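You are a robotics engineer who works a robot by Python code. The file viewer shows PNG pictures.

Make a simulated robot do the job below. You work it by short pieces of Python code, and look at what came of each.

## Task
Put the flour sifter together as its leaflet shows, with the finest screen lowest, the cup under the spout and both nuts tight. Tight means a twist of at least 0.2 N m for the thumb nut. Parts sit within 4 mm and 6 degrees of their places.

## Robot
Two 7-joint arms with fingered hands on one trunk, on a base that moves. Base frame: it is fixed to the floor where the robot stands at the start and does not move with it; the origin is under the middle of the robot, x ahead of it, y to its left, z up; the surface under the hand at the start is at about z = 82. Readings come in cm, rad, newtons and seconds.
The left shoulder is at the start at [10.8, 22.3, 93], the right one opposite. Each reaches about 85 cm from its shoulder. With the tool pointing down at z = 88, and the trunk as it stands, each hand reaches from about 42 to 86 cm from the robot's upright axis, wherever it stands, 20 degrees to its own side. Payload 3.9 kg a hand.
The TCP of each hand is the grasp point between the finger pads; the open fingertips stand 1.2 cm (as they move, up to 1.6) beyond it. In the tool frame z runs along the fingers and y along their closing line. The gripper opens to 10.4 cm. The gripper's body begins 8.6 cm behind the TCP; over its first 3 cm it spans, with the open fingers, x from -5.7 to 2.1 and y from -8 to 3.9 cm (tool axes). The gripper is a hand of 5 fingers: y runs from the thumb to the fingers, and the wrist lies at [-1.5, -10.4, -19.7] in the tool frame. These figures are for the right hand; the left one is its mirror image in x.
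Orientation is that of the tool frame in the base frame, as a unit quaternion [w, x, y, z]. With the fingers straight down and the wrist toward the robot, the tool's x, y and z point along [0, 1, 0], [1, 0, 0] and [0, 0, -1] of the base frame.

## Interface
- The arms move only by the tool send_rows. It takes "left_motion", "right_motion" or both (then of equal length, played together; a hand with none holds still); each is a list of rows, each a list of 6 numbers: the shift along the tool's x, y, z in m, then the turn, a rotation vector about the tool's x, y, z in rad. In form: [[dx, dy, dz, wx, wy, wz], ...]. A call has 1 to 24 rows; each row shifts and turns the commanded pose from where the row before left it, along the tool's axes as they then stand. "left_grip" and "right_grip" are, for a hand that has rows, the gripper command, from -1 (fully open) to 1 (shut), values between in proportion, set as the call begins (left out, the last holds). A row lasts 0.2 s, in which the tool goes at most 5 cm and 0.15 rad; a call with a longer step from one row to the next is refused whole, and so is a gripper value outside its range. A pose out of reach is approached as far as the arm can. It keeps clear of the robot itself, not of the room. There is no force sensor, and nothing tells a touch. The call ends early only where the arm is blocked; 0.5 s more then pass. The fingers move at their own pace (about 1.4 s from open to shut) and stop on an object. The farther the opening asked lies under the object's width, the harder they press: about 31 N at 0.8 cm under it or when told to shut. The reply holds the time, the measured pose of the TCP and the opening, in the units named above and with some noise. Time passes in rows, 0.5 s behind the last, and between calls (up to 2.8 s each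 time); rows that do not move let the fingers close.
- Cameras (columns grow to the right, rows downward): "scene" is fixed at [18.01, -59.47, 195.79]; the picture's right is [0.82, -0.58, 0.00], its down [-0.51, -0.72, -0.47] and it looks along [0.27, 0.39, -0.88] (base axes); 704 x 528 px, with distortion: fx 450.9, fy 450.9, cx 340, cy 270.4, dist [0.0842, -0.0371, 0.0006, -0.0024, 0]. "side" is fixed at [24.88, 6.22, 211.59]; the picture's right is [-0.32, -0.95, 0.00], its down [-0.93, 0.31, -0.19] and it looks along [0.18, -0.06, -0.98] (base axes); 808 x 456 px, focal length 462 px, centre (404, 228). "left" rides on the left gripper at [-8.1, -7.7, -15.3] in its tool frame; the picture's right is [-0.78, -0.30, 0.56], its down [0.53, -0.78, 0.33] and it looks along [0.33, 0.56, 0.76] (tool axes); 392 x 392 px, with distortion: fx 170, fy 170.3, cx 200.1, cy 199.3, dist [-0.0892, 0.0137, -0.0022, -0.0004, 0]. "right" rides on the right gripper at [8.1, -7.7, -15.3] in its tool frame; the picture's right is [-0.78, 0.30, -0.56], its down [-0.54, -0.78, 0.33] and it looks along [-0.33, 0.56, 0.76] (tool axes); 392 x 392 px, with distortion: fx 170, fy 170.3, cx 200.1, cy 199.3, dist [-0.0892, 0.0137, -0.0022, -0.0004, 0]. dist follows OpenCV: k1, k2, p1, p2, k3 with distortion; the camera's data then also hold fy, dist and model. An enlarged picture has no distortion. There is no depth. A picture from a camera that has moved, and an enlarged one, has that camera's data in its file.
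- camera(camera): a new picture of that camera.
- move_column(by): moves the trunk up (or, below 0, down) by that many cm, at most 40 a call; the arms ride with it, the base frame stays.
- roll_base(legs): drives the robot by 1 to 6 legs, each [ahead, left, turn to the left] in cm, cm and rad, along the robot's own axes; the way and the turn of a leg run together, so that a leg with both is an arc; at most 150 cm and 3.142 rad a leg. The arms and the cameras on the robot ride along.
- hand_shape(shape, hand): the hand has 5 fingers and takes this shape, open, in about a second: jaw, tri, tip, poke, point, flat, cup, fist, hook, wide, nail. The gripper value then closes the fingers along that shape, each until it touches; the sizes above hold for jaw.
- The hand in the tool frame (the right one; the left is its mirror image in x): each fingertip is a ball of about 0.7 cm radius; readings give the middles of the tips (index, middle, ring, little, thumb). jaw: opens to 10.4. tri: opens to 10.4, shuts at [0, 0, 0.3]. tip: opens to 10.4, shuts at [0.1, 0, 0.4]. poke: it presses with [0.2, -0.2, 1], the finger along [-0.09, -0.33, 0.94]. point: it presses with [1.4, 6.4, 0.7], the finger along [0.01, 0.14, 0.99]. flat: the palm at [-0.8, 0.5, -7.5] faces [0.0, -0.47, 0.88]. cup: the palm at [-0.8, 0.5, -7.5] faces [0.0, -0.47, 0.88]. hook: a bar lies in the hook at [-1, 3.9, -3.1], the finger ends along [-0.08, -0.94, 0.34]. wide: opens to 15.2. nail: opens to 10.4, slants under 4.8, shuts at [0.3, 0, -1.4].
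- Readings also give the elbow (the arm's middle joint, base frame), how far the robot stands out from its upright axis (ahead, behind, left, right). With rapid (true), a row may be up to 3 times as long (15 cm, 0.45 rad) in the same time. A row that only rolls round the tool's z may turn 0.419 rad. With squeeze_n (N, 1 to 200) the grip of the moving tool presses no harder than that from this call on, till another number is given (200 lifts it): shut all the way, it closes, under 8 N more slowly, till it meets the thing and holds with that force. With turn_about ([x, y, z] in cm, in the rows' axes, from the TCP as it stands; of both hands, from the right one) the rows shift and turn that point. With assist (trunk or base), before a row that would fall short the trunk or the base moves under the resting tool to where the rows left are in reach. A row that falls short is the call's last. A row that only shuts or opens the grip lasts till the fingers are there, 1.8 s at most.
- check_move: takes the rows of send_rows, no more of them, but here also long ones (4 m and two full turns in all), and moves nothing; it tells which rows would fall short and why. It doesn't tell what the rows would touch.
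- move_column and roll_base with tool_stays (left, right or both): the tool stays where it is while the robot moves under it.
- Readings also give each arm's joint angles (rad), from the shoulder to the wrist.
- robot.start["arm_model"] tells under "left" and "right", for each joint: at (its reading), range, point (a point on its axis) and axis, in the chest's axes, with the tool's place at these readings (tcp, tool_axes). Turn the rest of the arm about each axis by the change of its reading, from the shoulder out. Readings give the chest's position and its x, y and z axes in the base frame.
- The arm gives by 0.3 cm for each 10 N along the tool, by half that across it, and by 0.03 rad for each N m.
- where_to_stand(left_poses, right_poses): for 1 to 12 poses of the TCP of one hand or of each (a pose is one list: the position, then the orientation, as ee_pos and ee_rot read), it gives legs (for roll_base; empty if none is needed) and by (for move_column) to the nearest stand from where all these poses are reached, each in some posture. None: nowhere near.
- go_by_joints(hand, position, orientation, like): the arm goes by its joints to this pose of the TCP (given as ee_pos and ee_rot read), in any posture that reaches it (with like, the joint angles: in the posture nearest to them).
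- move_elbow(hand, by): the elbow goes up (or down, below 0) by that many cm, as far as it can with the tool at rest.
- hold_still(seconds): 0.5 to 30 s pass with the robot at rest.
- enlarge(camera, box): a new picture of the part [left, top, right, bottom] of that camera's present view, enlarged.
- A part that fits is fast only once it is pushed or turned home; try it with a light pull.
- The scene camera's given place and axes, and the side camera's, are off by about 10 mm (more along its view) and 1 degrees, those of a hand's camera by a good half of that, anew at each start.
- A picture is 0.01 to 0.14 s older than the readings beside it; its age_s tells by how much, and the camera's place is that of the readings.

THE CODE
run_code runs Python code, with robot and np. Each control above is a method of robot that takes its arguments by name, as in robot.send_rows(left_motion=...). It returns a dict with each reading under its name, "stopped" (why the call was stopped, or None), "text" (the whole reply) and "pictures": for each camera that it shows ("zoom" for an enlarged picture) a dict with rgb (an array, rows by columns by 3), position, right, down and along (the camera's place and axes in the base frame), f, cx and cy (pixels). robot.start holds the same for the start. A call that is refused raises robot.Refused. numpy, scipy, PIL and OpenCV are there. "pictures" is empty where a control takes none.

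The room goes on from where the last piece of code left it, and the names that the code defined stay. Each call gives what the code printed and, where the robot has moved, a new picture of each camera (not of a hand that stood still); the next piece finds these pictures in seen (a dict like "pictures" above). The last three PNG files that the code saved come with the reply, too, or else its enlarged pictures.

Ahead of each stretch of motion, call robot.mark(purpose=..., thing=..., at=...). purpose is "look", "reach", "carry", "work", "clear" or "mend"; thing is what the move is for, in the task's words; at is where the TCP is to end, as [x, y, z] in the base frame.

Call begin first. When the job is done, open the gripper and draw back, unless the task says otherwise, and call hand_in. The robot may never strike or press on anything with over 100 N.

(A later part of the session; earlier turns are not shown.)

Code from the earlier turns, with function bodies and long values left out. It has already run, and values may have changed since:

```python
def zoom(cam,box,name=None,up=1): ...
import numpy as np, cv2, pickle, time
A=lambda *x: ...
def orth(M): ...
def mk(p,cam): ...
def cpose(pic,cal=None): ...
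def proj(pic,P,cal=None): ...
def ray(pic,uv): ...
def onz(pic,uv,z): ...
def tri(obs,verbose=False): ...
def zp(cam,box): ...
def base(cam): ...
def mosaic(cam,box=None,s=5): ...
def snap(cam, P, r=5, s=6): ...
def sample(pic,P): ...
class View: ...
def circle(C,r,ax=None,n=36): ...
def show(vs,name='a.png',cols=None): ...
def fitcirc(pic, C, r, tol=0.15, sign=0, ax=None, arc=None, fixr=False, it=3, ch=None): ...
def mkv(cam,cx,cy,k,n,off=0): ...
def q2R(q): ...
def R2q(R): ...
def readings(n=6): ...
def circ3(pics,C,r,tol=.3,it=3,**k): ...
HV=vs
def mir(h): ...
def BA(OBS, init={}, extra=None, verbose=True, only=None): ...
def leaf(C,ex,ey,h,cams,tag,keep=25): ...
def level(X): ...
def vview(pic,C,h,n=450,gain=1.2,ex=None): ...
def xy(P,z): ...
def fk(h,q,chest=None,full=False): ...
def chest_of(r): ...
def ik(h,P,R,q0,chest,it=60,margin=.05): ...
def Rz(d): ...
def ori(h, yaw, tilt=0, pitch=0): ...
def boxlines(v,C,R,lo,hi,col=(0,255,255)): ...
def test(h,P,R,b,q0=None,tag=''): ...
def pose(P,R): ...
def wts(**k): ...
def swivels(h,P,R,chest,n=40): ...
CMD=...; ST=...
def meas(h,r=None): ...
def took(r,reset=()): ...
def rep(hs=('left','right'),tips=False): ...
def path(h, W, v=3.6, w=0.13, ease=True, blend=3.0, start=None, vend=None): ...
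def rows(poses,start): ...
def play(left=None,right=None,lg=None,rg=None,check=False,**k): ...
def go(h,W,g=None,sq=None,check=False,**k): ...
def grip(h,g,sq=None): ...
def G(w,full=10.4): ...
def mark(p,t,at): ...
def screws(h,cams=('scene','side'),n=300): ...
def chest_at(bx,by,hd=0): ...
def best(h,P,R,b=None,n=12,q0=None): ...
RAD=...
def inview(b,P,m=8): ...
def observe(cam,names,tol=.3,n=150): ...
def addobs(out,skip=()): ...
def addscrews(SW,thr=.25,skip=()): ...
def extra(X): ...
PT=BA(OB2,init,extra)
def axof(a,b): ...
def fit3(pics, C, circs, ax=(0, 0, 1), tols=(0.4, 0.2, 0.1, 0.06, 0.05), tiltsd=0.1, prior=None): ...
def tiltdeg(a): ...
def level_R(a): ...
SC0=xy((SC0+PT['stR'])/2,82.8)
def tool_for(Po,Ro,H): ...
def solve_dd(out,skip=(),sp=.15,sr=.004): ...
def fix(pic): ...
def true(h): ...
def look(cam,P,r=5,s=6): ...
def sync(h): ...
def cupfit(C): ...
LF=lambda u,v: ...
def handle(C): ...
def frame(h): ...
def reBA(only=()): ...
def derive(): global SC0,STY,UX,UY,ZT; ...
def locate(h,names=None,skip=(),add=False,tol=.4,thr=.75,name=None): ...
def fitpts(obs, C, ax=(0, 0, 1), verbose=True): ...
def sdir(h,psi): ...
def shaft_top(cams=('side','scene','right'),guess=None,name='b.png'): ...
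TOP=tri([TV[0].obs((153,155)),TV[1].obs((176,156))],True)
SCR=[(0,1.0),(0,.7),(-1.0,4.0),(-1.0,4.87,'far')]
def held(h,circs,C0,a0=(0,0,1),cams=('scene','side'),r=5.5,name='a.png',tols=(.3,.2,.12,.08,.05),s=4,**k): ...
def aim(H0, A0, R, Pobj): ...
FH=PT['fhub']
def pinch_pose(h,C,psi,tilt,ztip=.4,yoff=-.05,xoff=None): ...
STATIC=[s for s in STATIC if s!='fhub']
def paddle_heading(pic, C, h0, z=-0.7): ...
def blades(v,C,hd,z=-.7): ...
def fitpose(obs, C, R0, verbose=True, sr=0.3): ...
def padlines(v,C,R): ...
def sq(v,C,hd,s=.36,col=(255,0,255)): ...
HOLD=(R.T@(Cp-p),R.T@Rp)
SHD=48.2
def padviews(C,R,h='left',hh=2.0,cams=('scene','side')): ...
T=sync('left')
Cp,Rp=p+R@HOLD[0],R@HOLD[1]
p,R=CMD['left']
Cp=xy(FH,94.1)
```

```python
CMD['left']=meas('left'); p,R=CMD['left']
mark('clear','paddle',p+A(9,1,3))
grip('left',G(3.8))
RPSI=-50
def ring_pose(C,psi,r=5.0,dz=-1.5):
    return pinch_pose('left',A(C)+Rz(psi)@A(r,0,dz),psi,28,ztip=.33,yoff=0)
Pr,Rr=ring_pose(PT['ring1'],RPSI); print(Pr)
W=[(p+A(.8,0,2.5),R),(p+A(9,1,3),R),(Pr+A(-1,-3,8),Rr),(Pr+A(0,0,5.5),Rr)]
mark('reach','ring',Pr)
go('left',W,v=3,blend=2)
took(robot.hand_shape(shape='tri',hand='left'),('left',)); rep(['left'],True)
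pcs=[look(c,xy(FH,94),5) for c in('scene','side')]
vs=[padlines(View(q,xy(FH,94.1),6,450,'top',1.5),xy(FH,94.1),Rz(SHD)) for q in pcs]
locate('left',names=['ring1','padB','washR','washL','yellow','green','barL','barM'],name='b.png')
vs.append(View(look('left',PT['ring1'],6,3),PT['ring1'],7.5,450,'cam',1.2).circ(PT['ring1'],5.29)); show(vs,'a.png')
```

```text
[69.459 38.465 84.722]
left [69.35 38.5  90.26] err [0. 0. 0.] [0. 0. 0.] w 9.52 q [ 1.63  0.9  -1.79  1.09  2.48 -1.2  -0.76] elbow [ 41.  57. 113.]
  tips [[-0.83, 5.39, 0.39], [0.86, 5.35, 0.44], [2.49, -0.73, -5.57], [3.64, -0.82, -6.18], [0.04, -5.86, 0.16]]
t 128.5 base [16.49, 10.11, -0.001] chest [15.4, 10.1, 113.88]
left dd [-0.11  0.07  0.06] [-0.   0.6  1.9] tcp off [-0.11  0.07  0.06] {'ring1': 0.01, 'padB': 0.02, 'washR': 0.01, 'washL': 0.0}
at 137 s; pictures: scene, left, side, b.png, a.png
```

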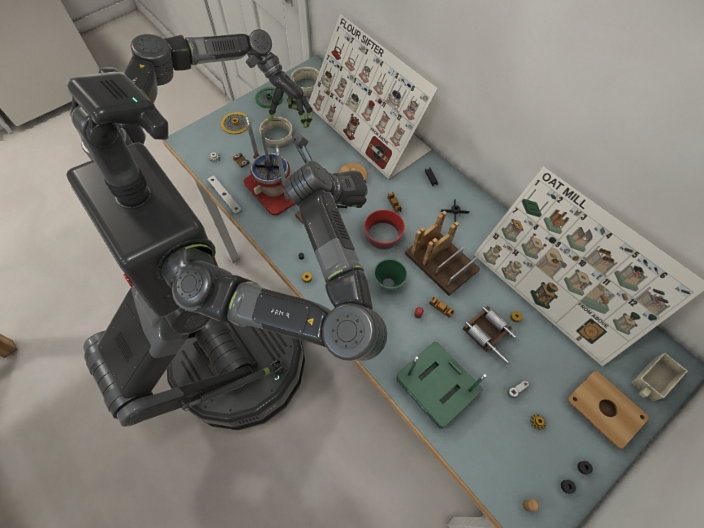

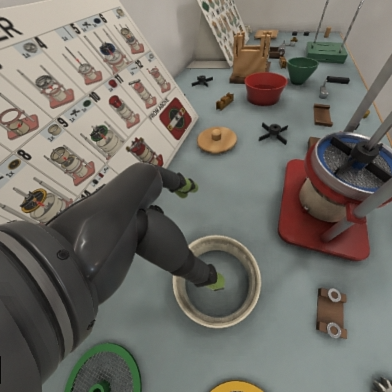

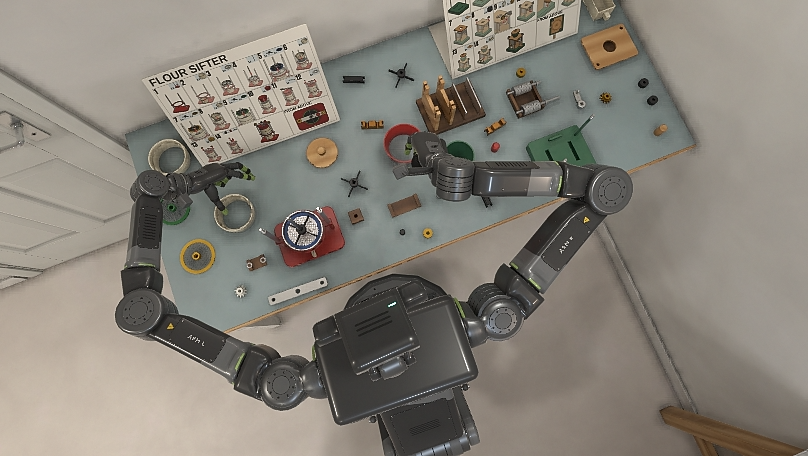

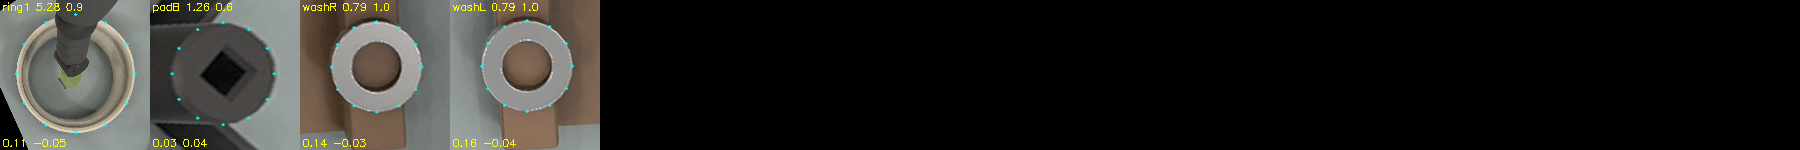

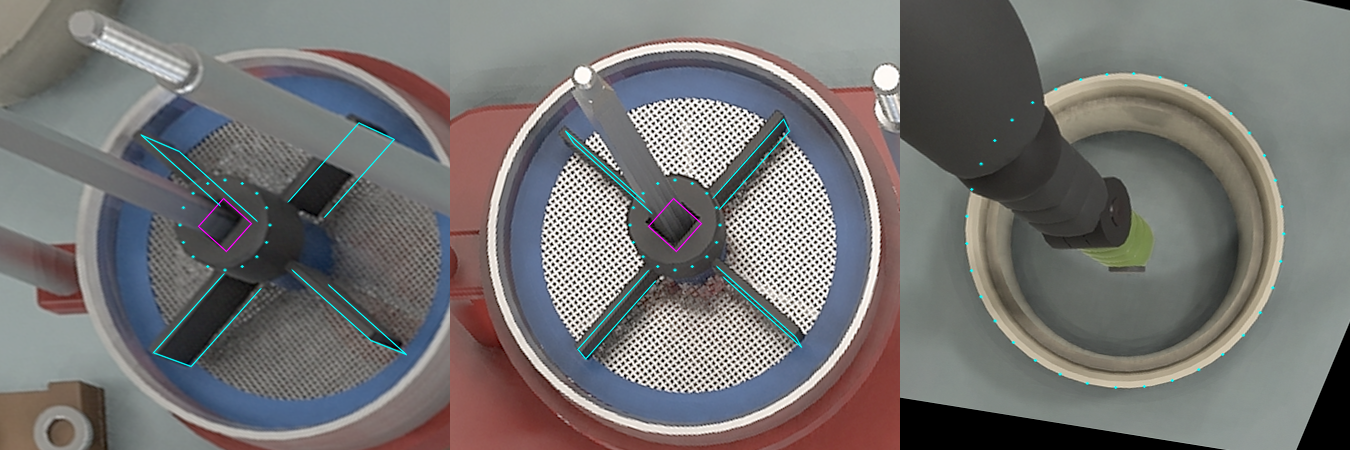

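```python
T=sync('left')
go('left',[T(Pr,Rr)],v=1.3,g=G(3.0)); rep(['left'],True)
grip('left',1,sq=12); rep(['left'],True)
STATIC.remove('ring1')
mark('carry','ring',xy(SC0,95)+Rz(RPSI)@A(5,0,0))
CMD['left']=meas('left'); p0,R0=CMD['left']
go('left',[(p0+A(0,0,5),None)],v=1.5); rep(['left'],True)
locate('left',names=['padB','washR','washL','yellow','green','barL','barM']); p,R=true('left')
RING=[(0,5.29),(-1.1,4.5,'far'),(-4.2,4.5,'far')]
C,a=held('left',RING,PT['ring1']+p-p0,r=6.5,s=3,tols=(.5,.4,.3,.2,.12,.08,.05),tiltsd=.3)
```

```text
left [69.68 38.24 84.76] err [ 0.12 -0.15  0.1 ] [-1.   2.   2.6] w 3.01 q [ 1.5   0.85 -1.75  1.01  2.48 -1.16 -0.85] elbow [ 42.  56. 110.]
  tips [[-0.94, 2.13, 0.44], [0.93, 2.14, 0.26], [2.49, -0.73, -5.57], [3.63, -0.77, -6.25], [-0.05, -1.93, 0.18]]
t 140.7 base [16.49, 10.11, -0.001] chest [15.41, 10.1, 113.88]
left [69.68 38.24 84.77] err [ 0.12 -0.15  0.11] [-0.6  2.2  4.5] w 0.25 q [ 1.5   0.85 -1.75  1.01  2.48 -1.15 -0.85] elbow [ 42.  56. 110.]
  tips [[-1.0, 0.52, 0.39], [0.87, 0.49, 0.22], [2.5, -0.64, -5.75], [3.64, -0.79, -6.29], [0.09, -0.98, 0.17]]
t 142.5 base [16.49, 10.11, -0.001] chest [15.41, 10.1, 113.88]
left [69.55 38.39 89.68] err [-0.13  0.15 -0.09] [-1.8 -0.7  0.5] w 0.11 q [ 1.58  0.89 -1.72  1.08  2.44 -1.21 -0.76] elbow [ 41.  57. 112.]
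  tips [[-0.88, 0.54, 0.38], [0.84, 0.48, 0.32], [2.42, -0.5, -6.51], [3.69, -0.53, -7.01], [0.09, -1.07, 0.29]]
t 144.2 base [16.49, 10.11, -0.001] chest [15.4, 10.11, 113.88]
left dd [-0.05  0.02  0.06] [-1.4  0.7 -0.8] tcp off [-0.07 -0.01  0.07] {'padB': 0.01, 'washR': 0.0, 'washL': 0.0}
held [66.341 42.813 90.84 ] [5.52 3.93] [0.1, 0.34, 0.24, 0.26, 0.13, 0.18, 0.38, 0.21, 0.29] in tool [-0.119 -5.411 -1.189]
at 144 s; pictures: scene, left, side, a.png
```

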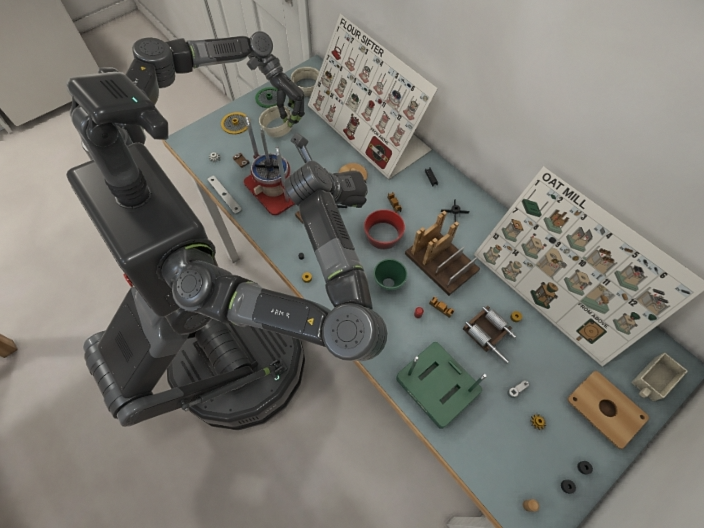

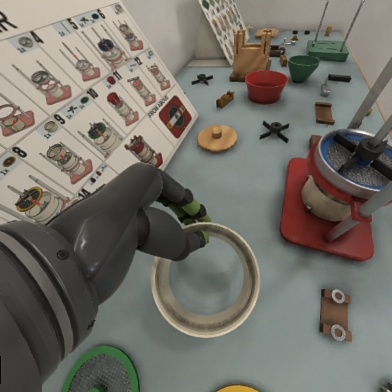

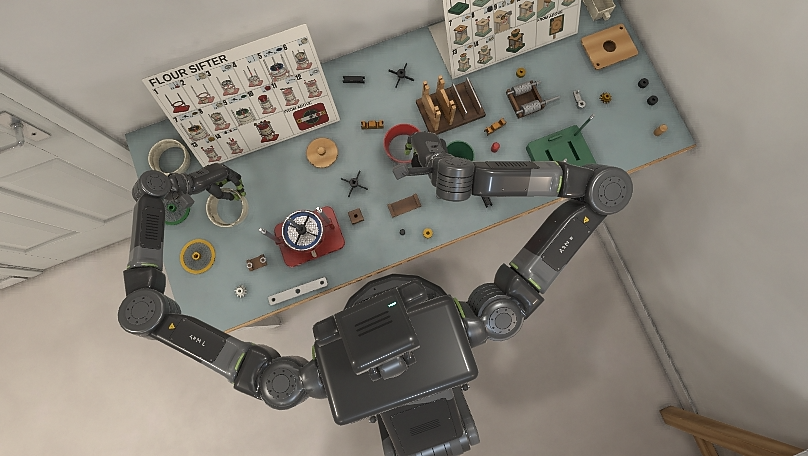

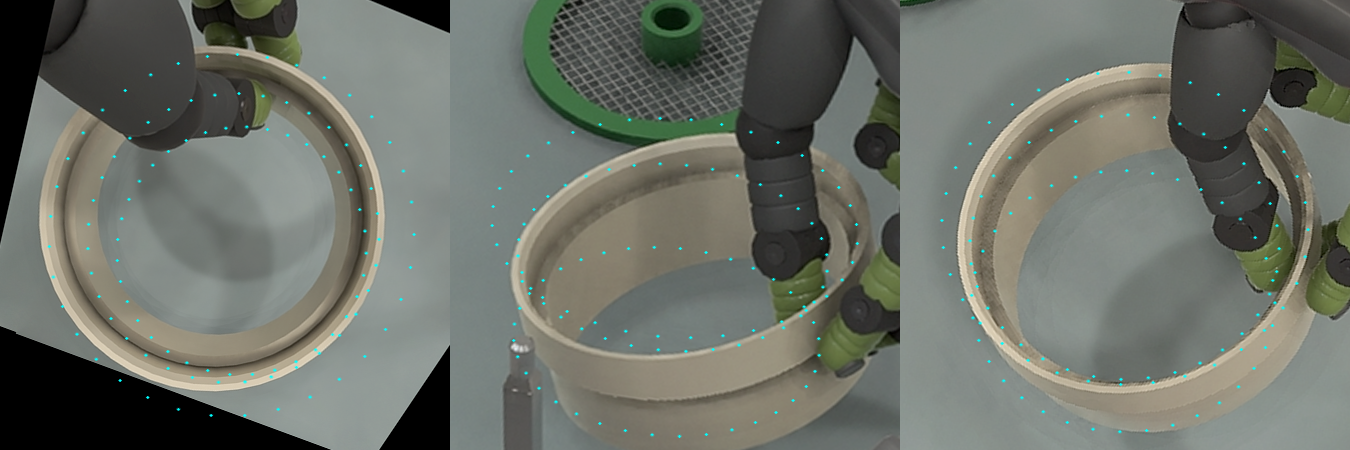

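```python
C,a=fitpts([(HV[0],[(40,215),(384,215),(215,391),(225,46),(333,343),(90,340)],0,5.29),(HV[1],[(62,268),(275,133),(200,359),(130,172)],0,5.29),(HV[2],[(58,240),(245,63),(230,394),(120,112)],0,5.29)],C)
C,a=held('left',RING,C,a,r=6.5,s=3,tols=(.15,.12,.08,.05),tiltsd=.3)
print('tilt radial/tangential',tiltdeg(Rz(RPSI).T@a))
for t in A(ST['r']['left_fingertips'])[[0,1,4]]:
    w=p+R@(t+A(-.1,0,.06))-C; print('tip height',round(w@a,2),'radius',round(np.linalg.norm(w-a*(w@a)),2))
```

```text
fit [66.875 42.865 89.878] [-6.34  8.38] res [-0.01 -0.03 -0.01  0.01  0.02 -0.01 -0.01 -0.03 -0.03  0.01  0.    0.02  0.05  0.02]
held [66.851 42.902 89.845] [-7.51  9.52] [0.82, 0.72, 0.81, 0.87, 0.46, 0.18, 0.83, 0.39, 0.34] in tool [ 0.746 -5.151 -0.523]
tilt radial/tangential [-12.03   0.38]
tip height -1.22 radius 5.9
tip height -1.94 radius 5.36
tip height -1.25 radius 4.05
at 144 s; pictures: a.png
```

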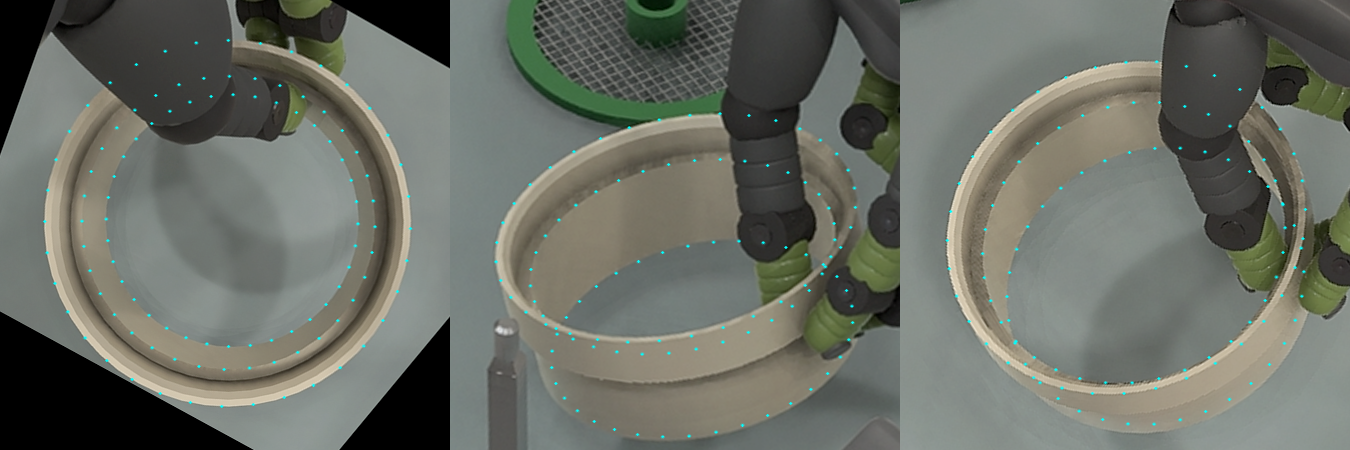

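```python
lib11 = r'''
def chain(*P,step=.7):
    out=[]
    for a,b in zip(P[:-1],P[1:]):
        a,b=A(a),A(b); n=max(2,int(np.linalg.norm(b[:3]-a[:3])/step)+1); out+=list(a+(b-a)*np.linspace(0,1,n)[:,None])
    return out
def handmodel(shape='tip',half=.8):
    S=[];N=[]
    def add(n,L): S.extend(L); N.extend([n]*len(L))
    def fing(x,mx,my=2.9):
        k=half-.7; return chain((x,half,.38,.7),(x,1.9+k*.78,-1.05-k*.05,.88),(x+.1*np.sign(x),3.25+k*.45,-3.1-k*.08,1.0),(mx,my,-7,1.2))
    xi={'tip':0,'nail':0,'tri':.88}.get(shape,.6)
    add('index',fing(xi,1.15))
    if shape in('tip','nail'): add('middle',chain((-.9,3.2,-7.3,1.1),(-.9,2.6,-3.5,1),(-.9,.3,-3.6,.88),(-.9,-.4,-5,.7)))
    else: add('middle',fing(-.88 if shape=='tri' else -1.1,-.9,3.2))
    if shape in('tip','nail','tri'):
        add('ring',chain((-2.8,2.9,-7.3,1.1),(-2.7,2.4,-3.9,1),(-2.6,.1,-4.3,.88),(-2.5,-.6,-5.8,.7)))
        add('little',chain((-4.6,2,-7.7,1.15),(-4.4,1.7,-4.8,.95),(-4,-.2,-5.1,.85),(-3.6,-.7,-6.4,.7)))
    else:
        add('ring',fing(-2.8,-2.8)); add('little',chain((-4.3,half,-1.6,.7),(-4.4,half*.6+1.8,-4.5,.95),(-4.6,2,-7.7,1.15)))
    k=half-.7
    add('thumb',chain((0,-half-.2,.3,.82),(0,-2.1-k*.75,-1.8,1.05),(0,-3.1-k*.4,-5,1.3),(0,-3.7-k*.15,-7.3,1.75)))
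    for x in(.55,-1.7,-3.95): add('palm',chain((x,2.2,-8.3,1.8),(x,-.8,-9.5,1.8),(x*.85-.2,-3.4,-10.9,1.9)))
    add('wrist',chain((-1.5,-5.3,-12.9,3.2),(-1.5,-7.6,-16,3.4))+[A(-1.5,-10.4,-19.7,5.7)])
    add('camera',chain((2,-8,-16.5,1.1),(8,-8.6,-16.5,1.0))+[A(8.5,-8.3,-16.2,2.1)])
    return A(S),np.array(N)
def hand_world(h,P,R,shape,half=.8):
    S,N=handmodel(shape,half); return A(P)+(S[:,:3]*mir(h))@R.T,S[:,3],N
def clear_of(h,P,R,shape,half=.8,rods=None,skip=()):
    X,r,N=hand_world(h,P,R,shape,half); out={}
    rods=rods or {'shaft':(TOP,.52),'postL':(PT['postL'],.6),'postR':(PT['postR'],.6)}
    for k,(top,rad) in rods.items():
        d=np.hypot(np.maximum(np.linalg.norm(X[:,:2]-top[:2],axis=1)-rad,0),np.maximum(X[:,2]-top[2],0))-r
        for s in skip: d[N==s]=99
        j=d.argmin(); out[k]=(round(float(d[j]),1),str(N[j]))
    return out
def drawhand(v,h,P,R,shape,half=.8,every=2):
    X,r,N=hand_world(h,P,R,shape,half); c=cpose(v.pic)[0]
    for x,rr in list(zip(X,r))[::every]: v.line(circle(x,rr,x-c,16),(0,255,255),True)
    return v
'''
open('lib11.py','w').write(lib11); exec(lib11)
c0=p+R@A(1,-4,-9)
show([drawhand(View(look(c,c0,13,4),c0,14,700,'cam',1.5),'left',p,R,'tri',.6,3) for c in('scene','side')],'a.png')
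H0=R.T@(C-p); A0=R.T@a; ZR1=91.88+4.2
for psi in(-35,-42,-50,-58):
    Pe,Re=aim(H0,A0,ori('left',psi,28),xy(FH,ZR1)); print(psi,Pe,clear_of('left',Pe,Re,'tri',1.3),best('left',Pe,Re,n=4),best('left',Pe+A(0,0,17),Re,n=4))
```

```text
-35 [57.164 20.722 94.903] {'shaft': (1.1, 'thumb'), 'postL': (2.0, 'wrist'), 'postR': (2.8, 'index')} (0.56, array([ 1.97,  0.9 , -1.99,  1.95,  1.96, -0.77,  0.46]), array([ 40.,  57., 120.])) (0.67, array([ 1.87,  0.86, -1.34,  1.81,  2.01, -1.34,  0.62]), array([ 41.,  56., 119.]))
-42 [56.696 20.311 94.903] {'shaft': (1.1, 'thumb'), 'postL': (2.7, 'wrist'), 'postR': (2.0, 'index')} (0.6, array([ 1.93,  0.88, -1.95,  1.91,  2.04, -0.83,  0.3 ]), array([ 41.,  56., 119.])) (0.64, array([ 1.87,  0.83, -1.34,  1.77,  2.07, -1.36,  0.49]), array([ 42.,  55., 119.]))
-50 [56.106 19.915 94.903] {'shaft': (1.1, 'thumb'), 'postL': (3.5, 'wrist'), 'postR': (1.1, 'index')} (0.65, array([ 1.89,  0.84, -1.9 ,  1.87,  2.11, -0.9 ,  0.14]), array([ 42.,  56., 119.])) (0.6, array([ 1.86,  0.79, -1.33,  1.72,  2.12, -1.4 ,  0.36]), array([ 43.,  54., 119.]))
-58 [55.465 19.606 94.903] {'shaft': (1.1, 'thumb'), 'postL': (4.2, 'wrist'), 'postR': (0.1, 'index')} (0.69, array([ 1.86,  0.81, -1.87,  1.82,  2.17, -0.97, -0.01]), array([ 43.,  55., 118.])) (0.55, array([ 1.85,  0.75, -1.33,  1.68,  2.18, -1.45,  0.23]), array([ 44.,  53., 119.]))
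at 144 s; pictures: a.png
```

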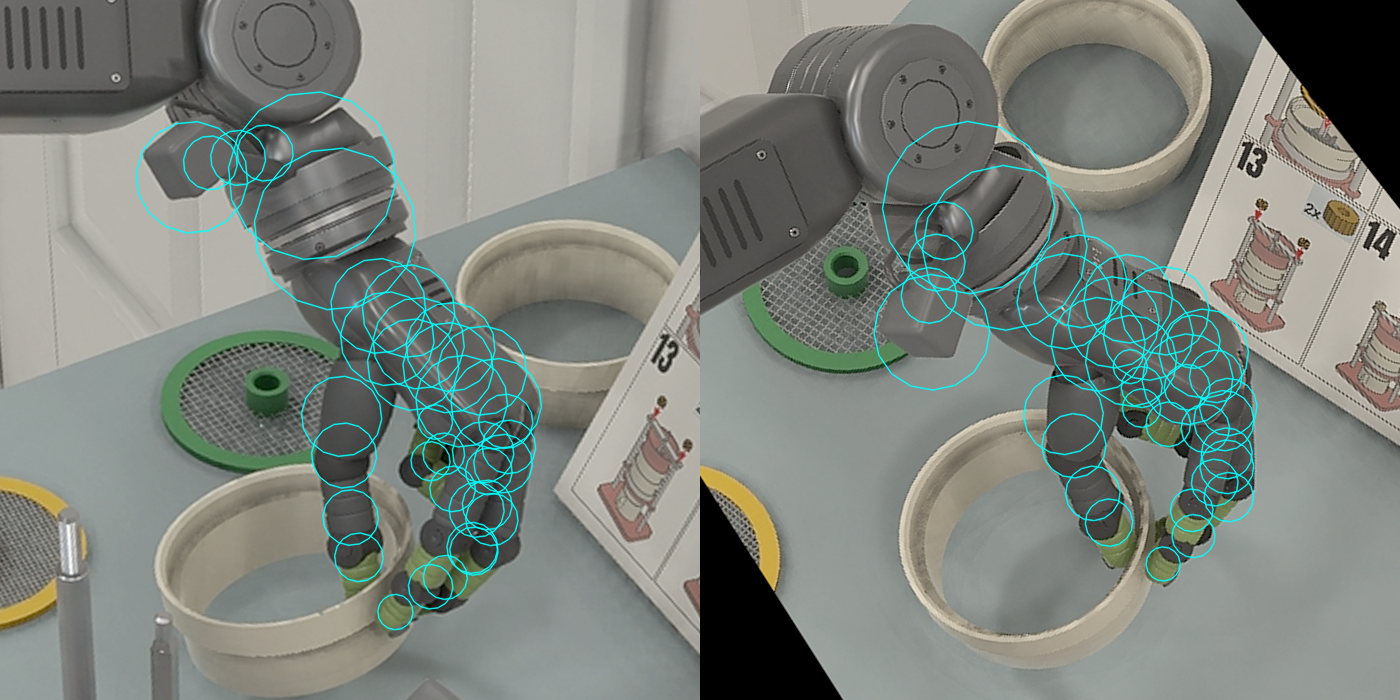

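```python
T=sync('left'); RP=ori('left',-40,28)
Pe,Re=aim(H0,A0,RP,xy(FH,110.3))
W=[T(*aim(H0,A0,ori('left',-46,28),A(65.5,39,108))),T(*aim(H0,A0,RP,A(60,32,113.5))),T(*aim(H0,A0,RP,xy(FH,113.2))),T(Pe,Re)]
t=go('left',W,v=3,check=True); print(t[:40])
go('left',W,v=2.8,blend=2); rep(['left'],True)
locate('left'); p,R=true('left')
C,a=held('left',RING,p+R@H0,R@A0,r=6.5,s=3,tols=(.4,.3,.2,.12,.08,.05),tiltsd=.3)
```

```text
every row is in reach
left fingertips at
left [ 56.76  20.47 108.93] err [-0.15  0.04 -0.13] [ 1.8 -2.6 -7.8] w 0.21 q [ 2.18  0.87 -1.82  1.84  2.23 -1.09  0.39] elbow [ 39.  56. 125.]
  tips [[-0.88, 0.54, 0.38], [0.84, 0.33, 0.21], [2.42, -0.5, -6.51], [3.69, -0.53, -7.01], [-0.11, -1.0, 0.35]]
t 148.9 base [16.49, 10.11, -0.001] chest [15.34, 10.07, 113.77]
left dd [0.12 0.07 0.13] [-1.7  0.7  0.2] tcp off [0.11 0.04 0.13] {'postL': 0.02, 'postR': 0.02, 'yellow': 0.0, 'barL': 0.01, 'barM': 0.01, 'washL': 0.01, 'hopper': 0.01, 'nut1': 0.01, 'padC': 0.01}
held [ 53.189  24.002 110.466] [-0.59 -2.75] [0.76, 0.71, 0.77, 0.86, 0.18, 0.17, 0.9, 0.22, 0.38] in tool [ 0.096 -5.248 -0.426]
at 149 s; pictures: scene, left, side, a.png
```

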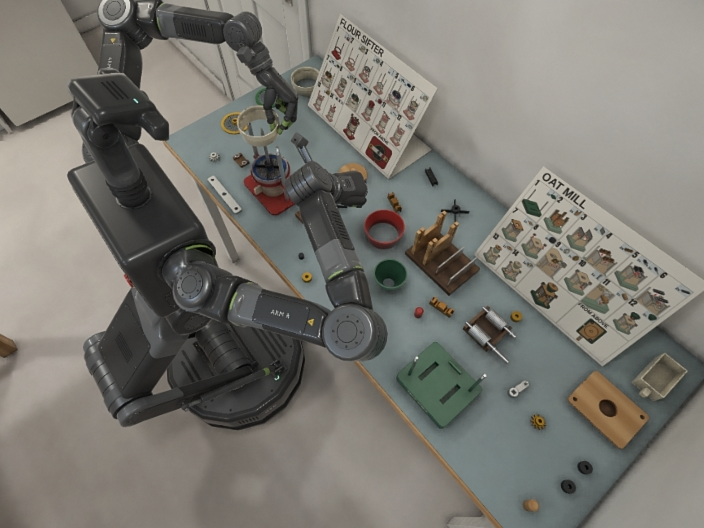

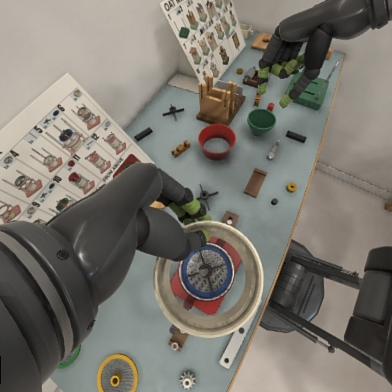

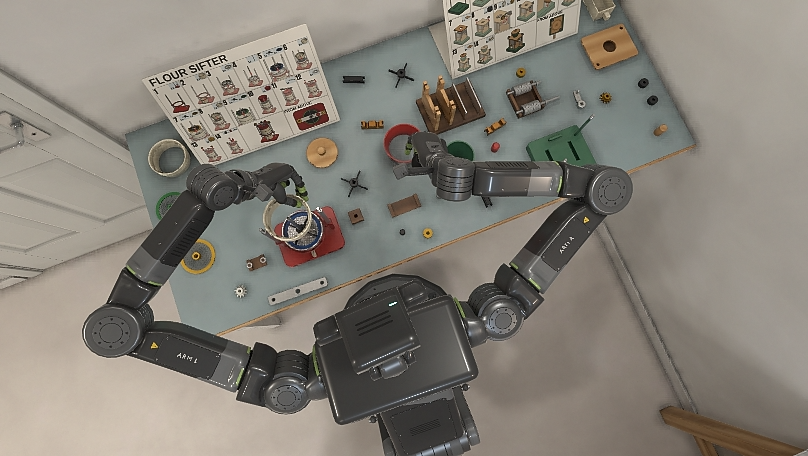

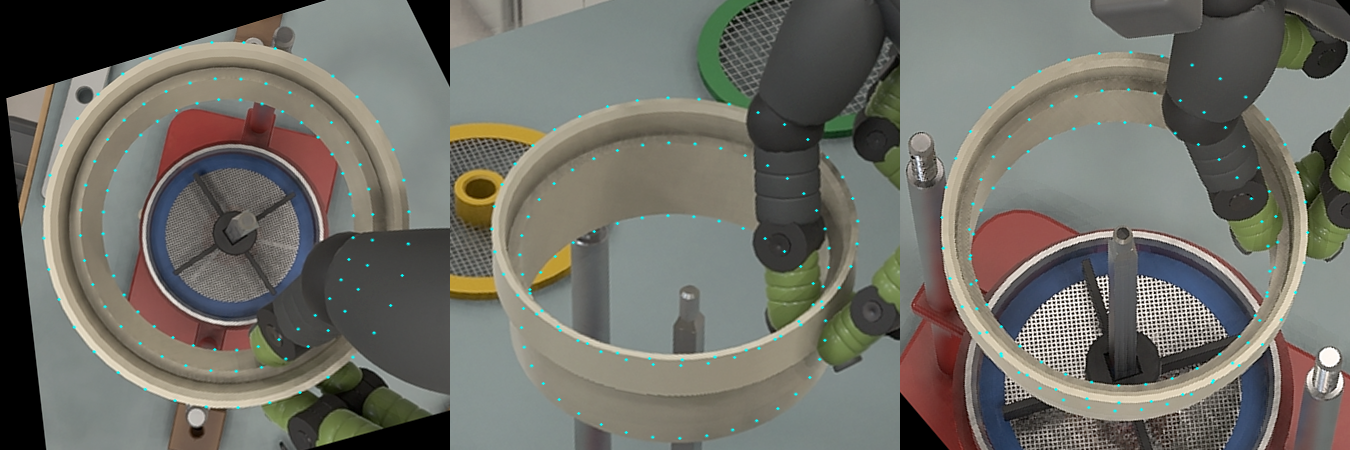

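```python
def step(h,C,a,targets,circs,r=6.5,s=3,v=1.8,blend=1,tols=(.4,.3,.2,.12,.08,.05),cams=('scene','side'),level=1.0,shape=None,**k):
    p,R=true(h); H0=R.T@(C-p); A0=R.T@a; T=sync(h)
    Al=A0 if level==1 else (level*A0+(1-level)*R.T@A(0,0,1)); Al=Al/np.linalg.norm(Al)
    W=[aim(H0,Al,R,t) for t in targets]
    if shape: print(clear_of(h,*W[-1],shape))
    go(h,[T(*w) for w in W],v=v,blend=blend); rep([h],True)
    locate(h); p,R=true(h)
    return held(h,circs,p+R@H0,R@A0,r=r,s=s,tols=tols,tiltsd=.3,cams=cams,**k)
C,a=step('left',C,a,[xy(FH,109),xy(FH,98.3)],RING,shape='tri'); print(C-4.2*a-FH)
```

```text
{'shaft': (1.6, 'thumb'), 'postL': (3.4, 'wrist'), 'postR': (2.5, 'index')}
left [57.28 20.65 96.83] err [ 0.15 -0.09 -0.07] [ 2.1 -0.5  8.7] w 0.14 q [ 1.96  0.92 -1.92  1.92  2.08 -0.84  0.31] elbow [ 40.  57. 119.]
  tips [[-0.94, 0.53, 0.5], [1.08, 0.38, 0.17], [2.42, -0.5, -6.51], [3.69, -0.53, -7.01], [-0.11, -1.0, 0.35]]
t 151.1 base [16.49, 10.11, -0.001] chest [15.54, 9.97, 113.68]
left dd [0.06 0.08 0.03] [-3.3  1.4  1.3] tcp off [0.04 0.03 0.04] {'postR': 0.01, 'barM': 0.0, 'barR': 0.0, 'hopper': 0.0}
held [53.706 24.245 98.419] [ 1.03 -1.66] [0.8, 0.74, 0.8, 0.77, 0.36, 0.17, 0.79, 0.16, 0.31] in tool [ 0.036 -5.265 -0.708]
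[0.059 0.028 2.773]
at 151 s; pictures: scene, left, side, a.png
```

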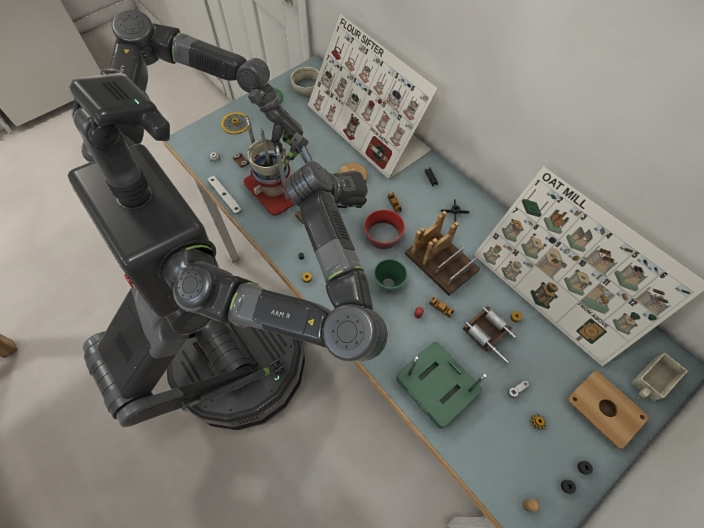

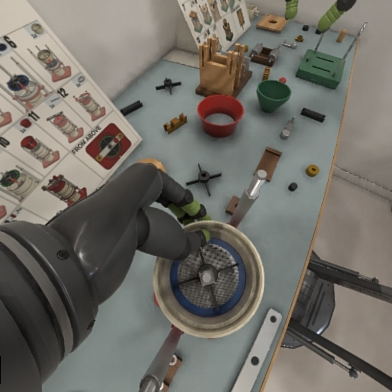

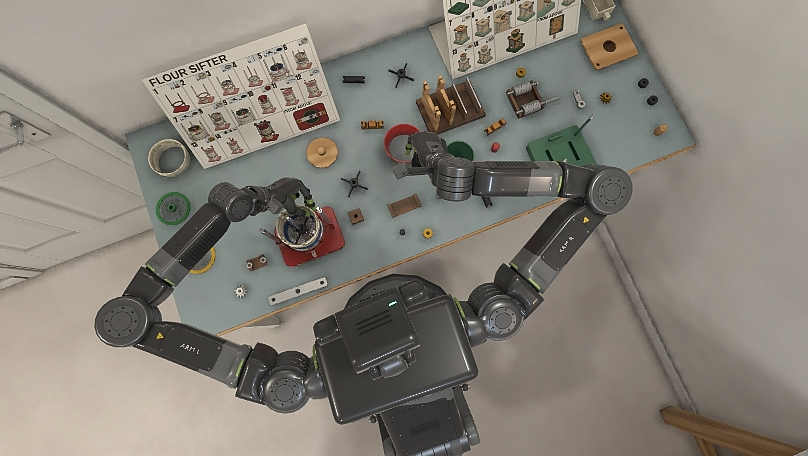

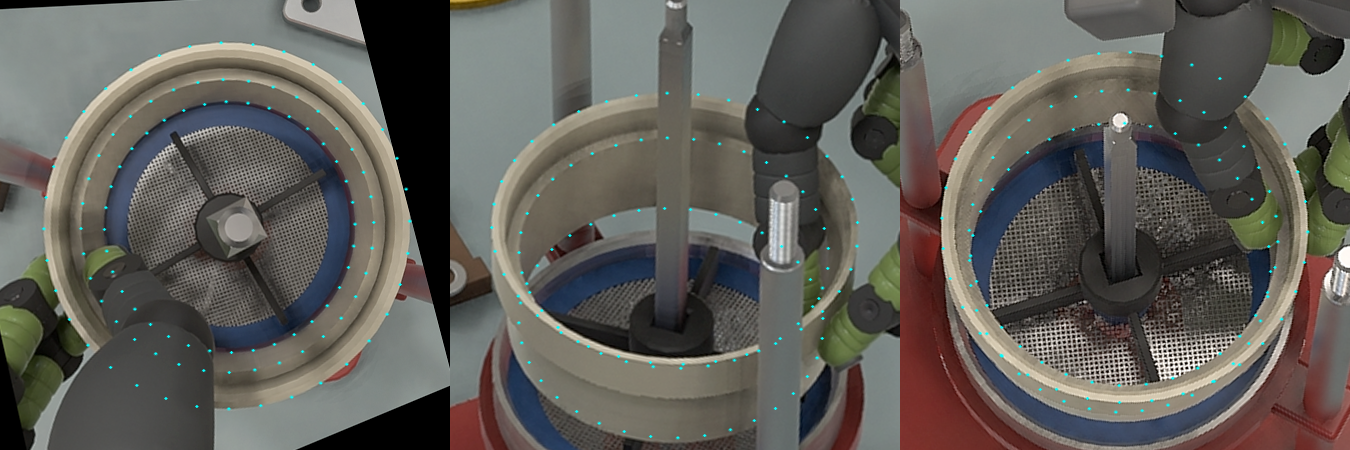

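```python
C,a=step('left',C,a,[xy(FH,97.6),xy(FH,96.0)],RING,v=.6,blend=.3,shape='tri'); print(C-4.2*a-FH)
```

```text
{'shaft': (1.5, 'thumb'), 'postL': (2.1, 'wrist'), 'postR': (2.5, 'index')}
left [57.08 20.76 94.63] err [-0.09  0.06  0.05] [-2.5 -2.2  1.4] w 0.21 q [ 1.9   0.94 -1.94  1.94  2.05 -0.76  0.27] elbow [ 40.  58. 118.]
  tips [[-0.94, 0.53, 0.5], [0.97, 0.37, 0.26], [2.42, -0.5, -6.51], [3.69, -0.53, -7.01], [0.0, -0.99, 0.19]]
t 152.6 base [16.49, 10.11, -0.001] chest [15.45, 10.09, 113.85]
left dd [-0.07  0.09  0.02] [-2.5 -0.4  0.2] tcp off [-0.06  0.04  0.03] {'barM': 0.0, 'barR': 0.01, 'washR': 0.02, 'hopper': 0.0}
held [53.625 24.45  96.046] [-0.33  0.17] [0.86, 0.7, 0.78, 0.82, 0.3, 0.13, 0.81, 0.3, 0.29] in tool [ 0.174 -5.1   -0.85 ]
[0.078 0.1   0.399]
at 153 s; pictures: scene, left, side, a.png
```

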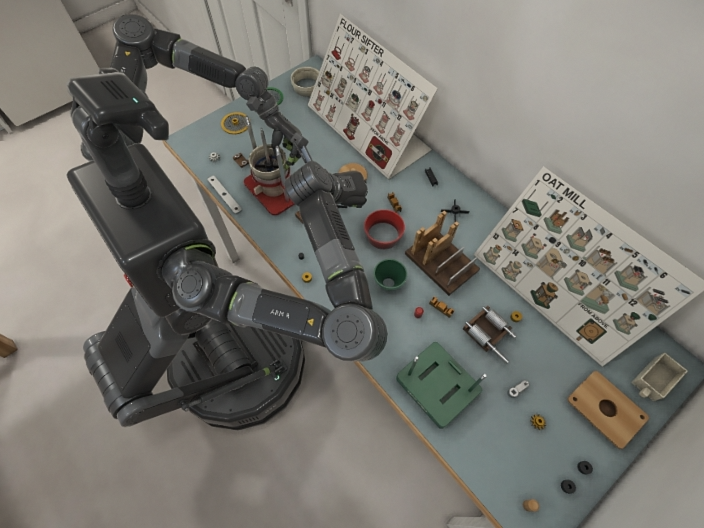

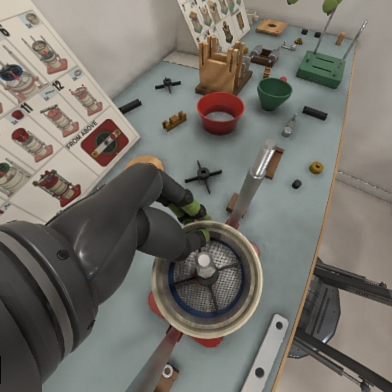

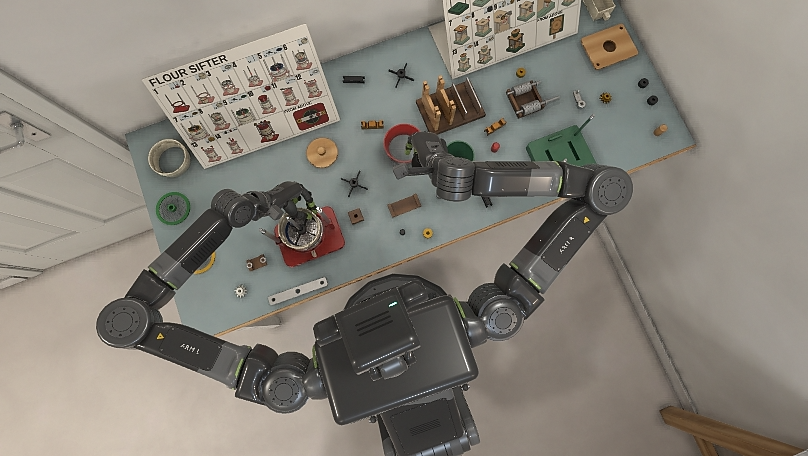

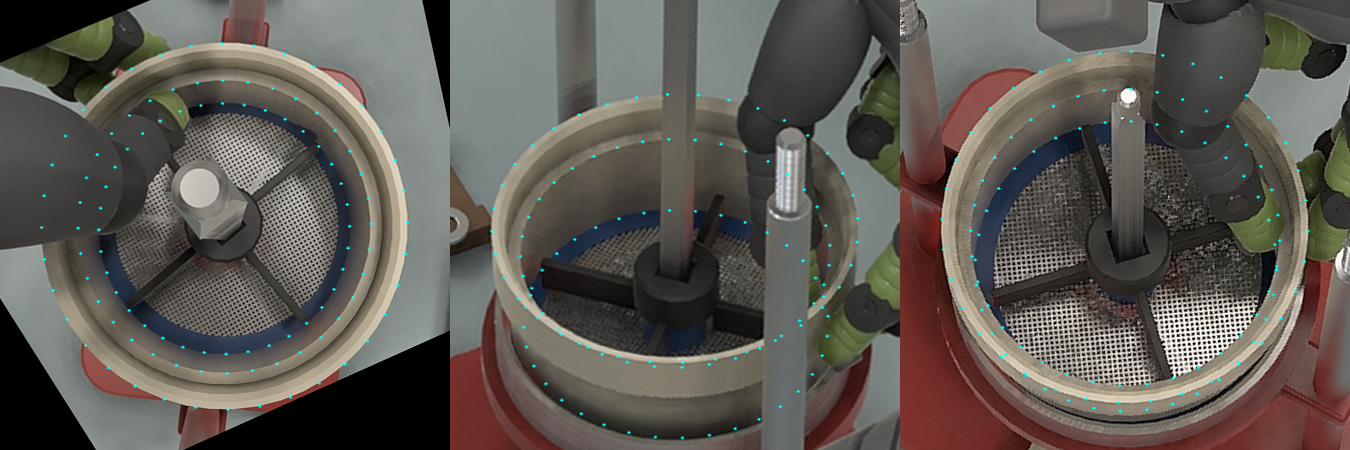

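```python
def pathclear(h,poses,shape,half,rods=None):
    worst={}
    for P,R in poses:
        for k,x in clear_of(h,P,R,shape,half,rods).items():
            if k not in worst or x[0]<worst[k][0]: worst[k]=x
    return worst
CMD['left']=meas('left'); p,R=CMD['left']
mark('clear','ring',[64,28,100])
grip('left',G(2.6))
Py,Ry=pinch_pose('left',PT['yellow']+A(0,0,-.12),-40,28); print(Py)
W=[(p+A(0,0,3.8),R),(A(64,27,100),R),(A(64,43,97),ori('left',-40,28)),(Py+A(0,0,5),Ry)]
ps=path('left',W,v=3.4,blend=2); print(pathclear('left',ps,'tri',2.0))
mark('reach','yellow screen',Py)
play(left=ps)
took(robot.hand_shape(shape='tip',hand='left'),('left',)); rep(['left'],True)
pcs=[look(c,xy(FH,95),7) for c in('scene','side')]
C,a,q=fit3(pcs,xy(FH,96.05),RING,tols=(.15,.1,.06,.05)); print(C,tiltdeg(a),q); PT['r1']=C
locate('left',names=['yellow','yellowR','padB','washR','washL','green','greenR','barL','barM'],name='b.png')
TV=shaft_top(('side','scene'),TOP,'c.png')
```

```text
[58.391 56.123 83.423]
{'shaft': (0.6, 'thumb'), 'postL': (2.3, 'wrist'), 'postR': (2.9, 'index')}
left [58.67 55.98 88.45] err [0. 0. 0.] [0. 0. 0.] w 10.26 q [ 1.6   1.33 -1.8   1.17  2.48 -1.3  -0.94] elbow [ 29.  64. 113.]
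  tips [[-0.13, 5.63, 0.34], [0.9, -0.26, -4.54], [2.52, -0.68, -5.49], [3.68, -0.89, -6.23], [-0.05, -5.88, 0.17]]
t 159.6 base [16.49, 10.11, -0.001] chest [15.35, 10.17, 113.84]
[53.606 24.444 96.008] [-0.02 -0.13] [0.92, 0.5, 0.18, 0.97, 0.53, 0.47]
left dd [0.04 0.1  0.04] [-0.3  1.1  1. ] tcp off [0.02 0.1  0.04] {'washL': 0.01, 'barL': 0.0, 'barM': 0.01}
at 160 s; pictures: scene, left, side, b.png, c.png
```

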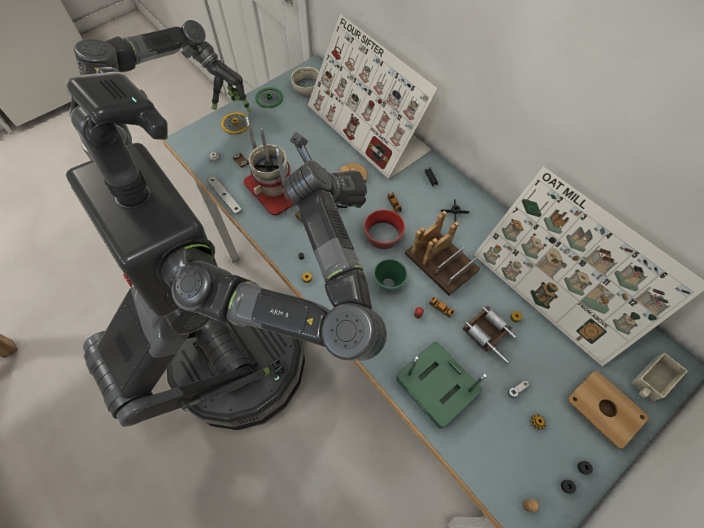

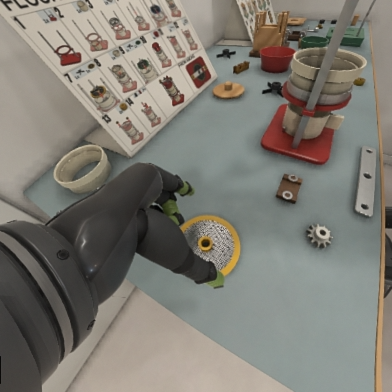

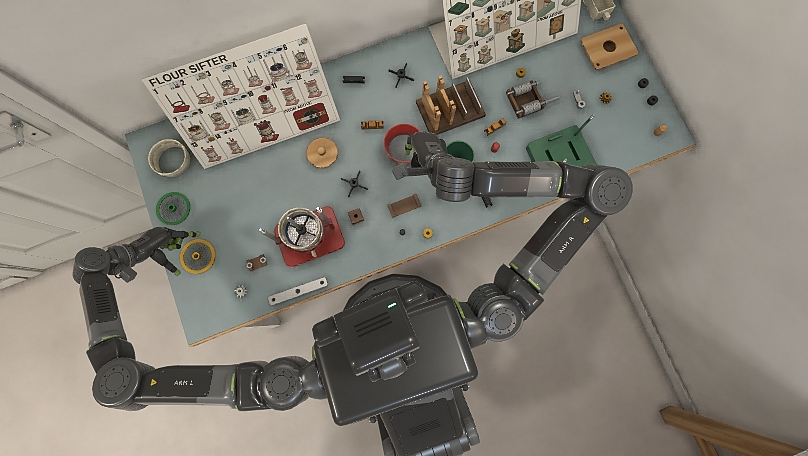

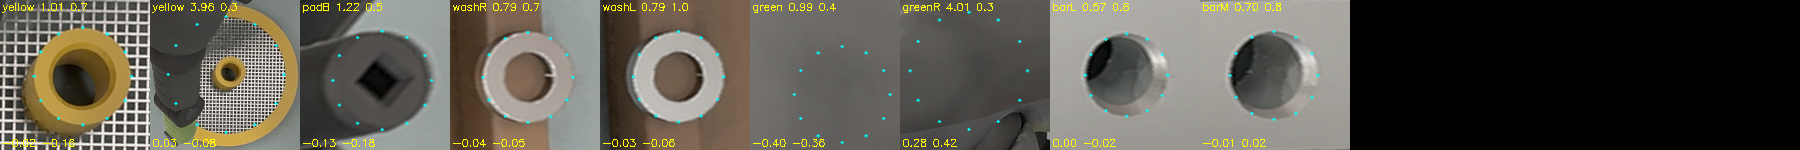

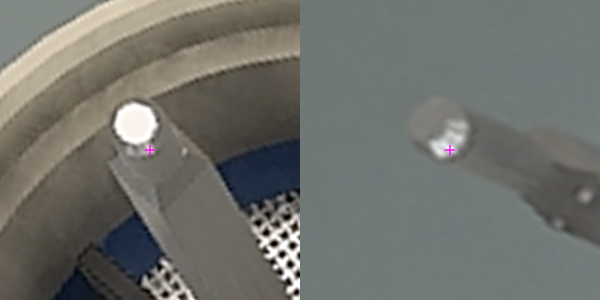

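```python
TOP=tri([TV[0].obs((135,123)),TV[1].obs((133,121))],True)
T=sync('left')
go('left',[T(Py+A(0,-.05,0),Ry)],v=1.2,g=G(3.4)); rep(['left'],True)
grip('left',1,sq=8); rep(['left'],True)
STATIC.remove('yellow'); STATIC.append('r1'); RAD['r1']=5.29
mark('carry','yellow screen',xy(SC0,96.7))
CMD['left']=meas('left'); p,R=CMD['left']
go('left',[(p+A(0,0,5),None)],v=1.8); rep(['left'],True)
locate('left'); p,R=true('left')
C,a=held('left',SCR,p+R@A(0,0,.45),tols=(.25,.2,.12,.08,.05))
```

```text
tri [ 53.887  24.502 107.134] miss [0.008 0.008]
left [58.26 55.95 83.59] err [-0.11 -0.02  0.2 ] [-4.7 -5.6  5.1] w 3.44 q [ 1.46  1.3  -1.8   1.12  2.56 -1.22 -1.05] elbow [ 30.  63. 111.]
  tips [[-0.03, 2.43, 0.44], [0.93, -0.48, -4.68], [2.52, -0.68, -5.49], [3.54, -0.84, -6.14], [-0.13, -2.38, 0.28]]
t 161.6 base [16.49, 10.11, -0.001] chest [15.33, 10.13, 113.84]
left [58.22 55.98 83.61] err [-0.15  0.01  0.22] [-4.6 -1.3  4.2] w 1.95 q [ 1.46  1.3  -1.8   1.12  2.56 -1.22 -1.05] elbow [ 30.  63. 111.]
  tips [[0.03, 2.12, 0.43], [0.93, -0.48, -4.68], [2.52, -0.68, -5.49], [3.54, -0.84, -6.14], [-0.26, -1.46, 0.3]]
t 162.7 base [16.49, 10.11, -0.001] chest [15.3, 10.14, 113.84]
left [58.26 56.08 88.46] err [ 0.04  0.1  -0.15] [-0.9 -2.6  0.6] w 1.79 q [ 1.58  1.34 -1.79  1.18  2.49 -1.28 -0.94] elbow [ 28.  64. 113.]
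  tips [[-0.05, 2.07, 0.4], [0.91, -0.33, -5.45], [2.61, -0.71, -6.14], [3.67, -0.68, -6.68], [-0.14, -0.92, 0.35]]
t 164.2 base [16.49, 10.11, -0.001] chest [15.22, 10.24, 114.12]
left dd [-0.01  0.09 -0.06] [-0.8 -0.6  0.5] tcp off [ 0.    0.08 -0.05] {'barL': 0.01, 'barM': 0.0, 'barR': 0.01, 'ring2': 0.0, 'washL': 0.01}
held [58.001 55.958 88.175] [ 6.46 -2.71] [0.19, 0.3, 0.21, 0.22, 0.33, 0.37, 0.42, 0.2, 0.3, 0.27, 0.39, 0.18] in tool [-0.175 -0.074  0.36 ]
at 164 s; pictures: scene, left, side, a.png
```

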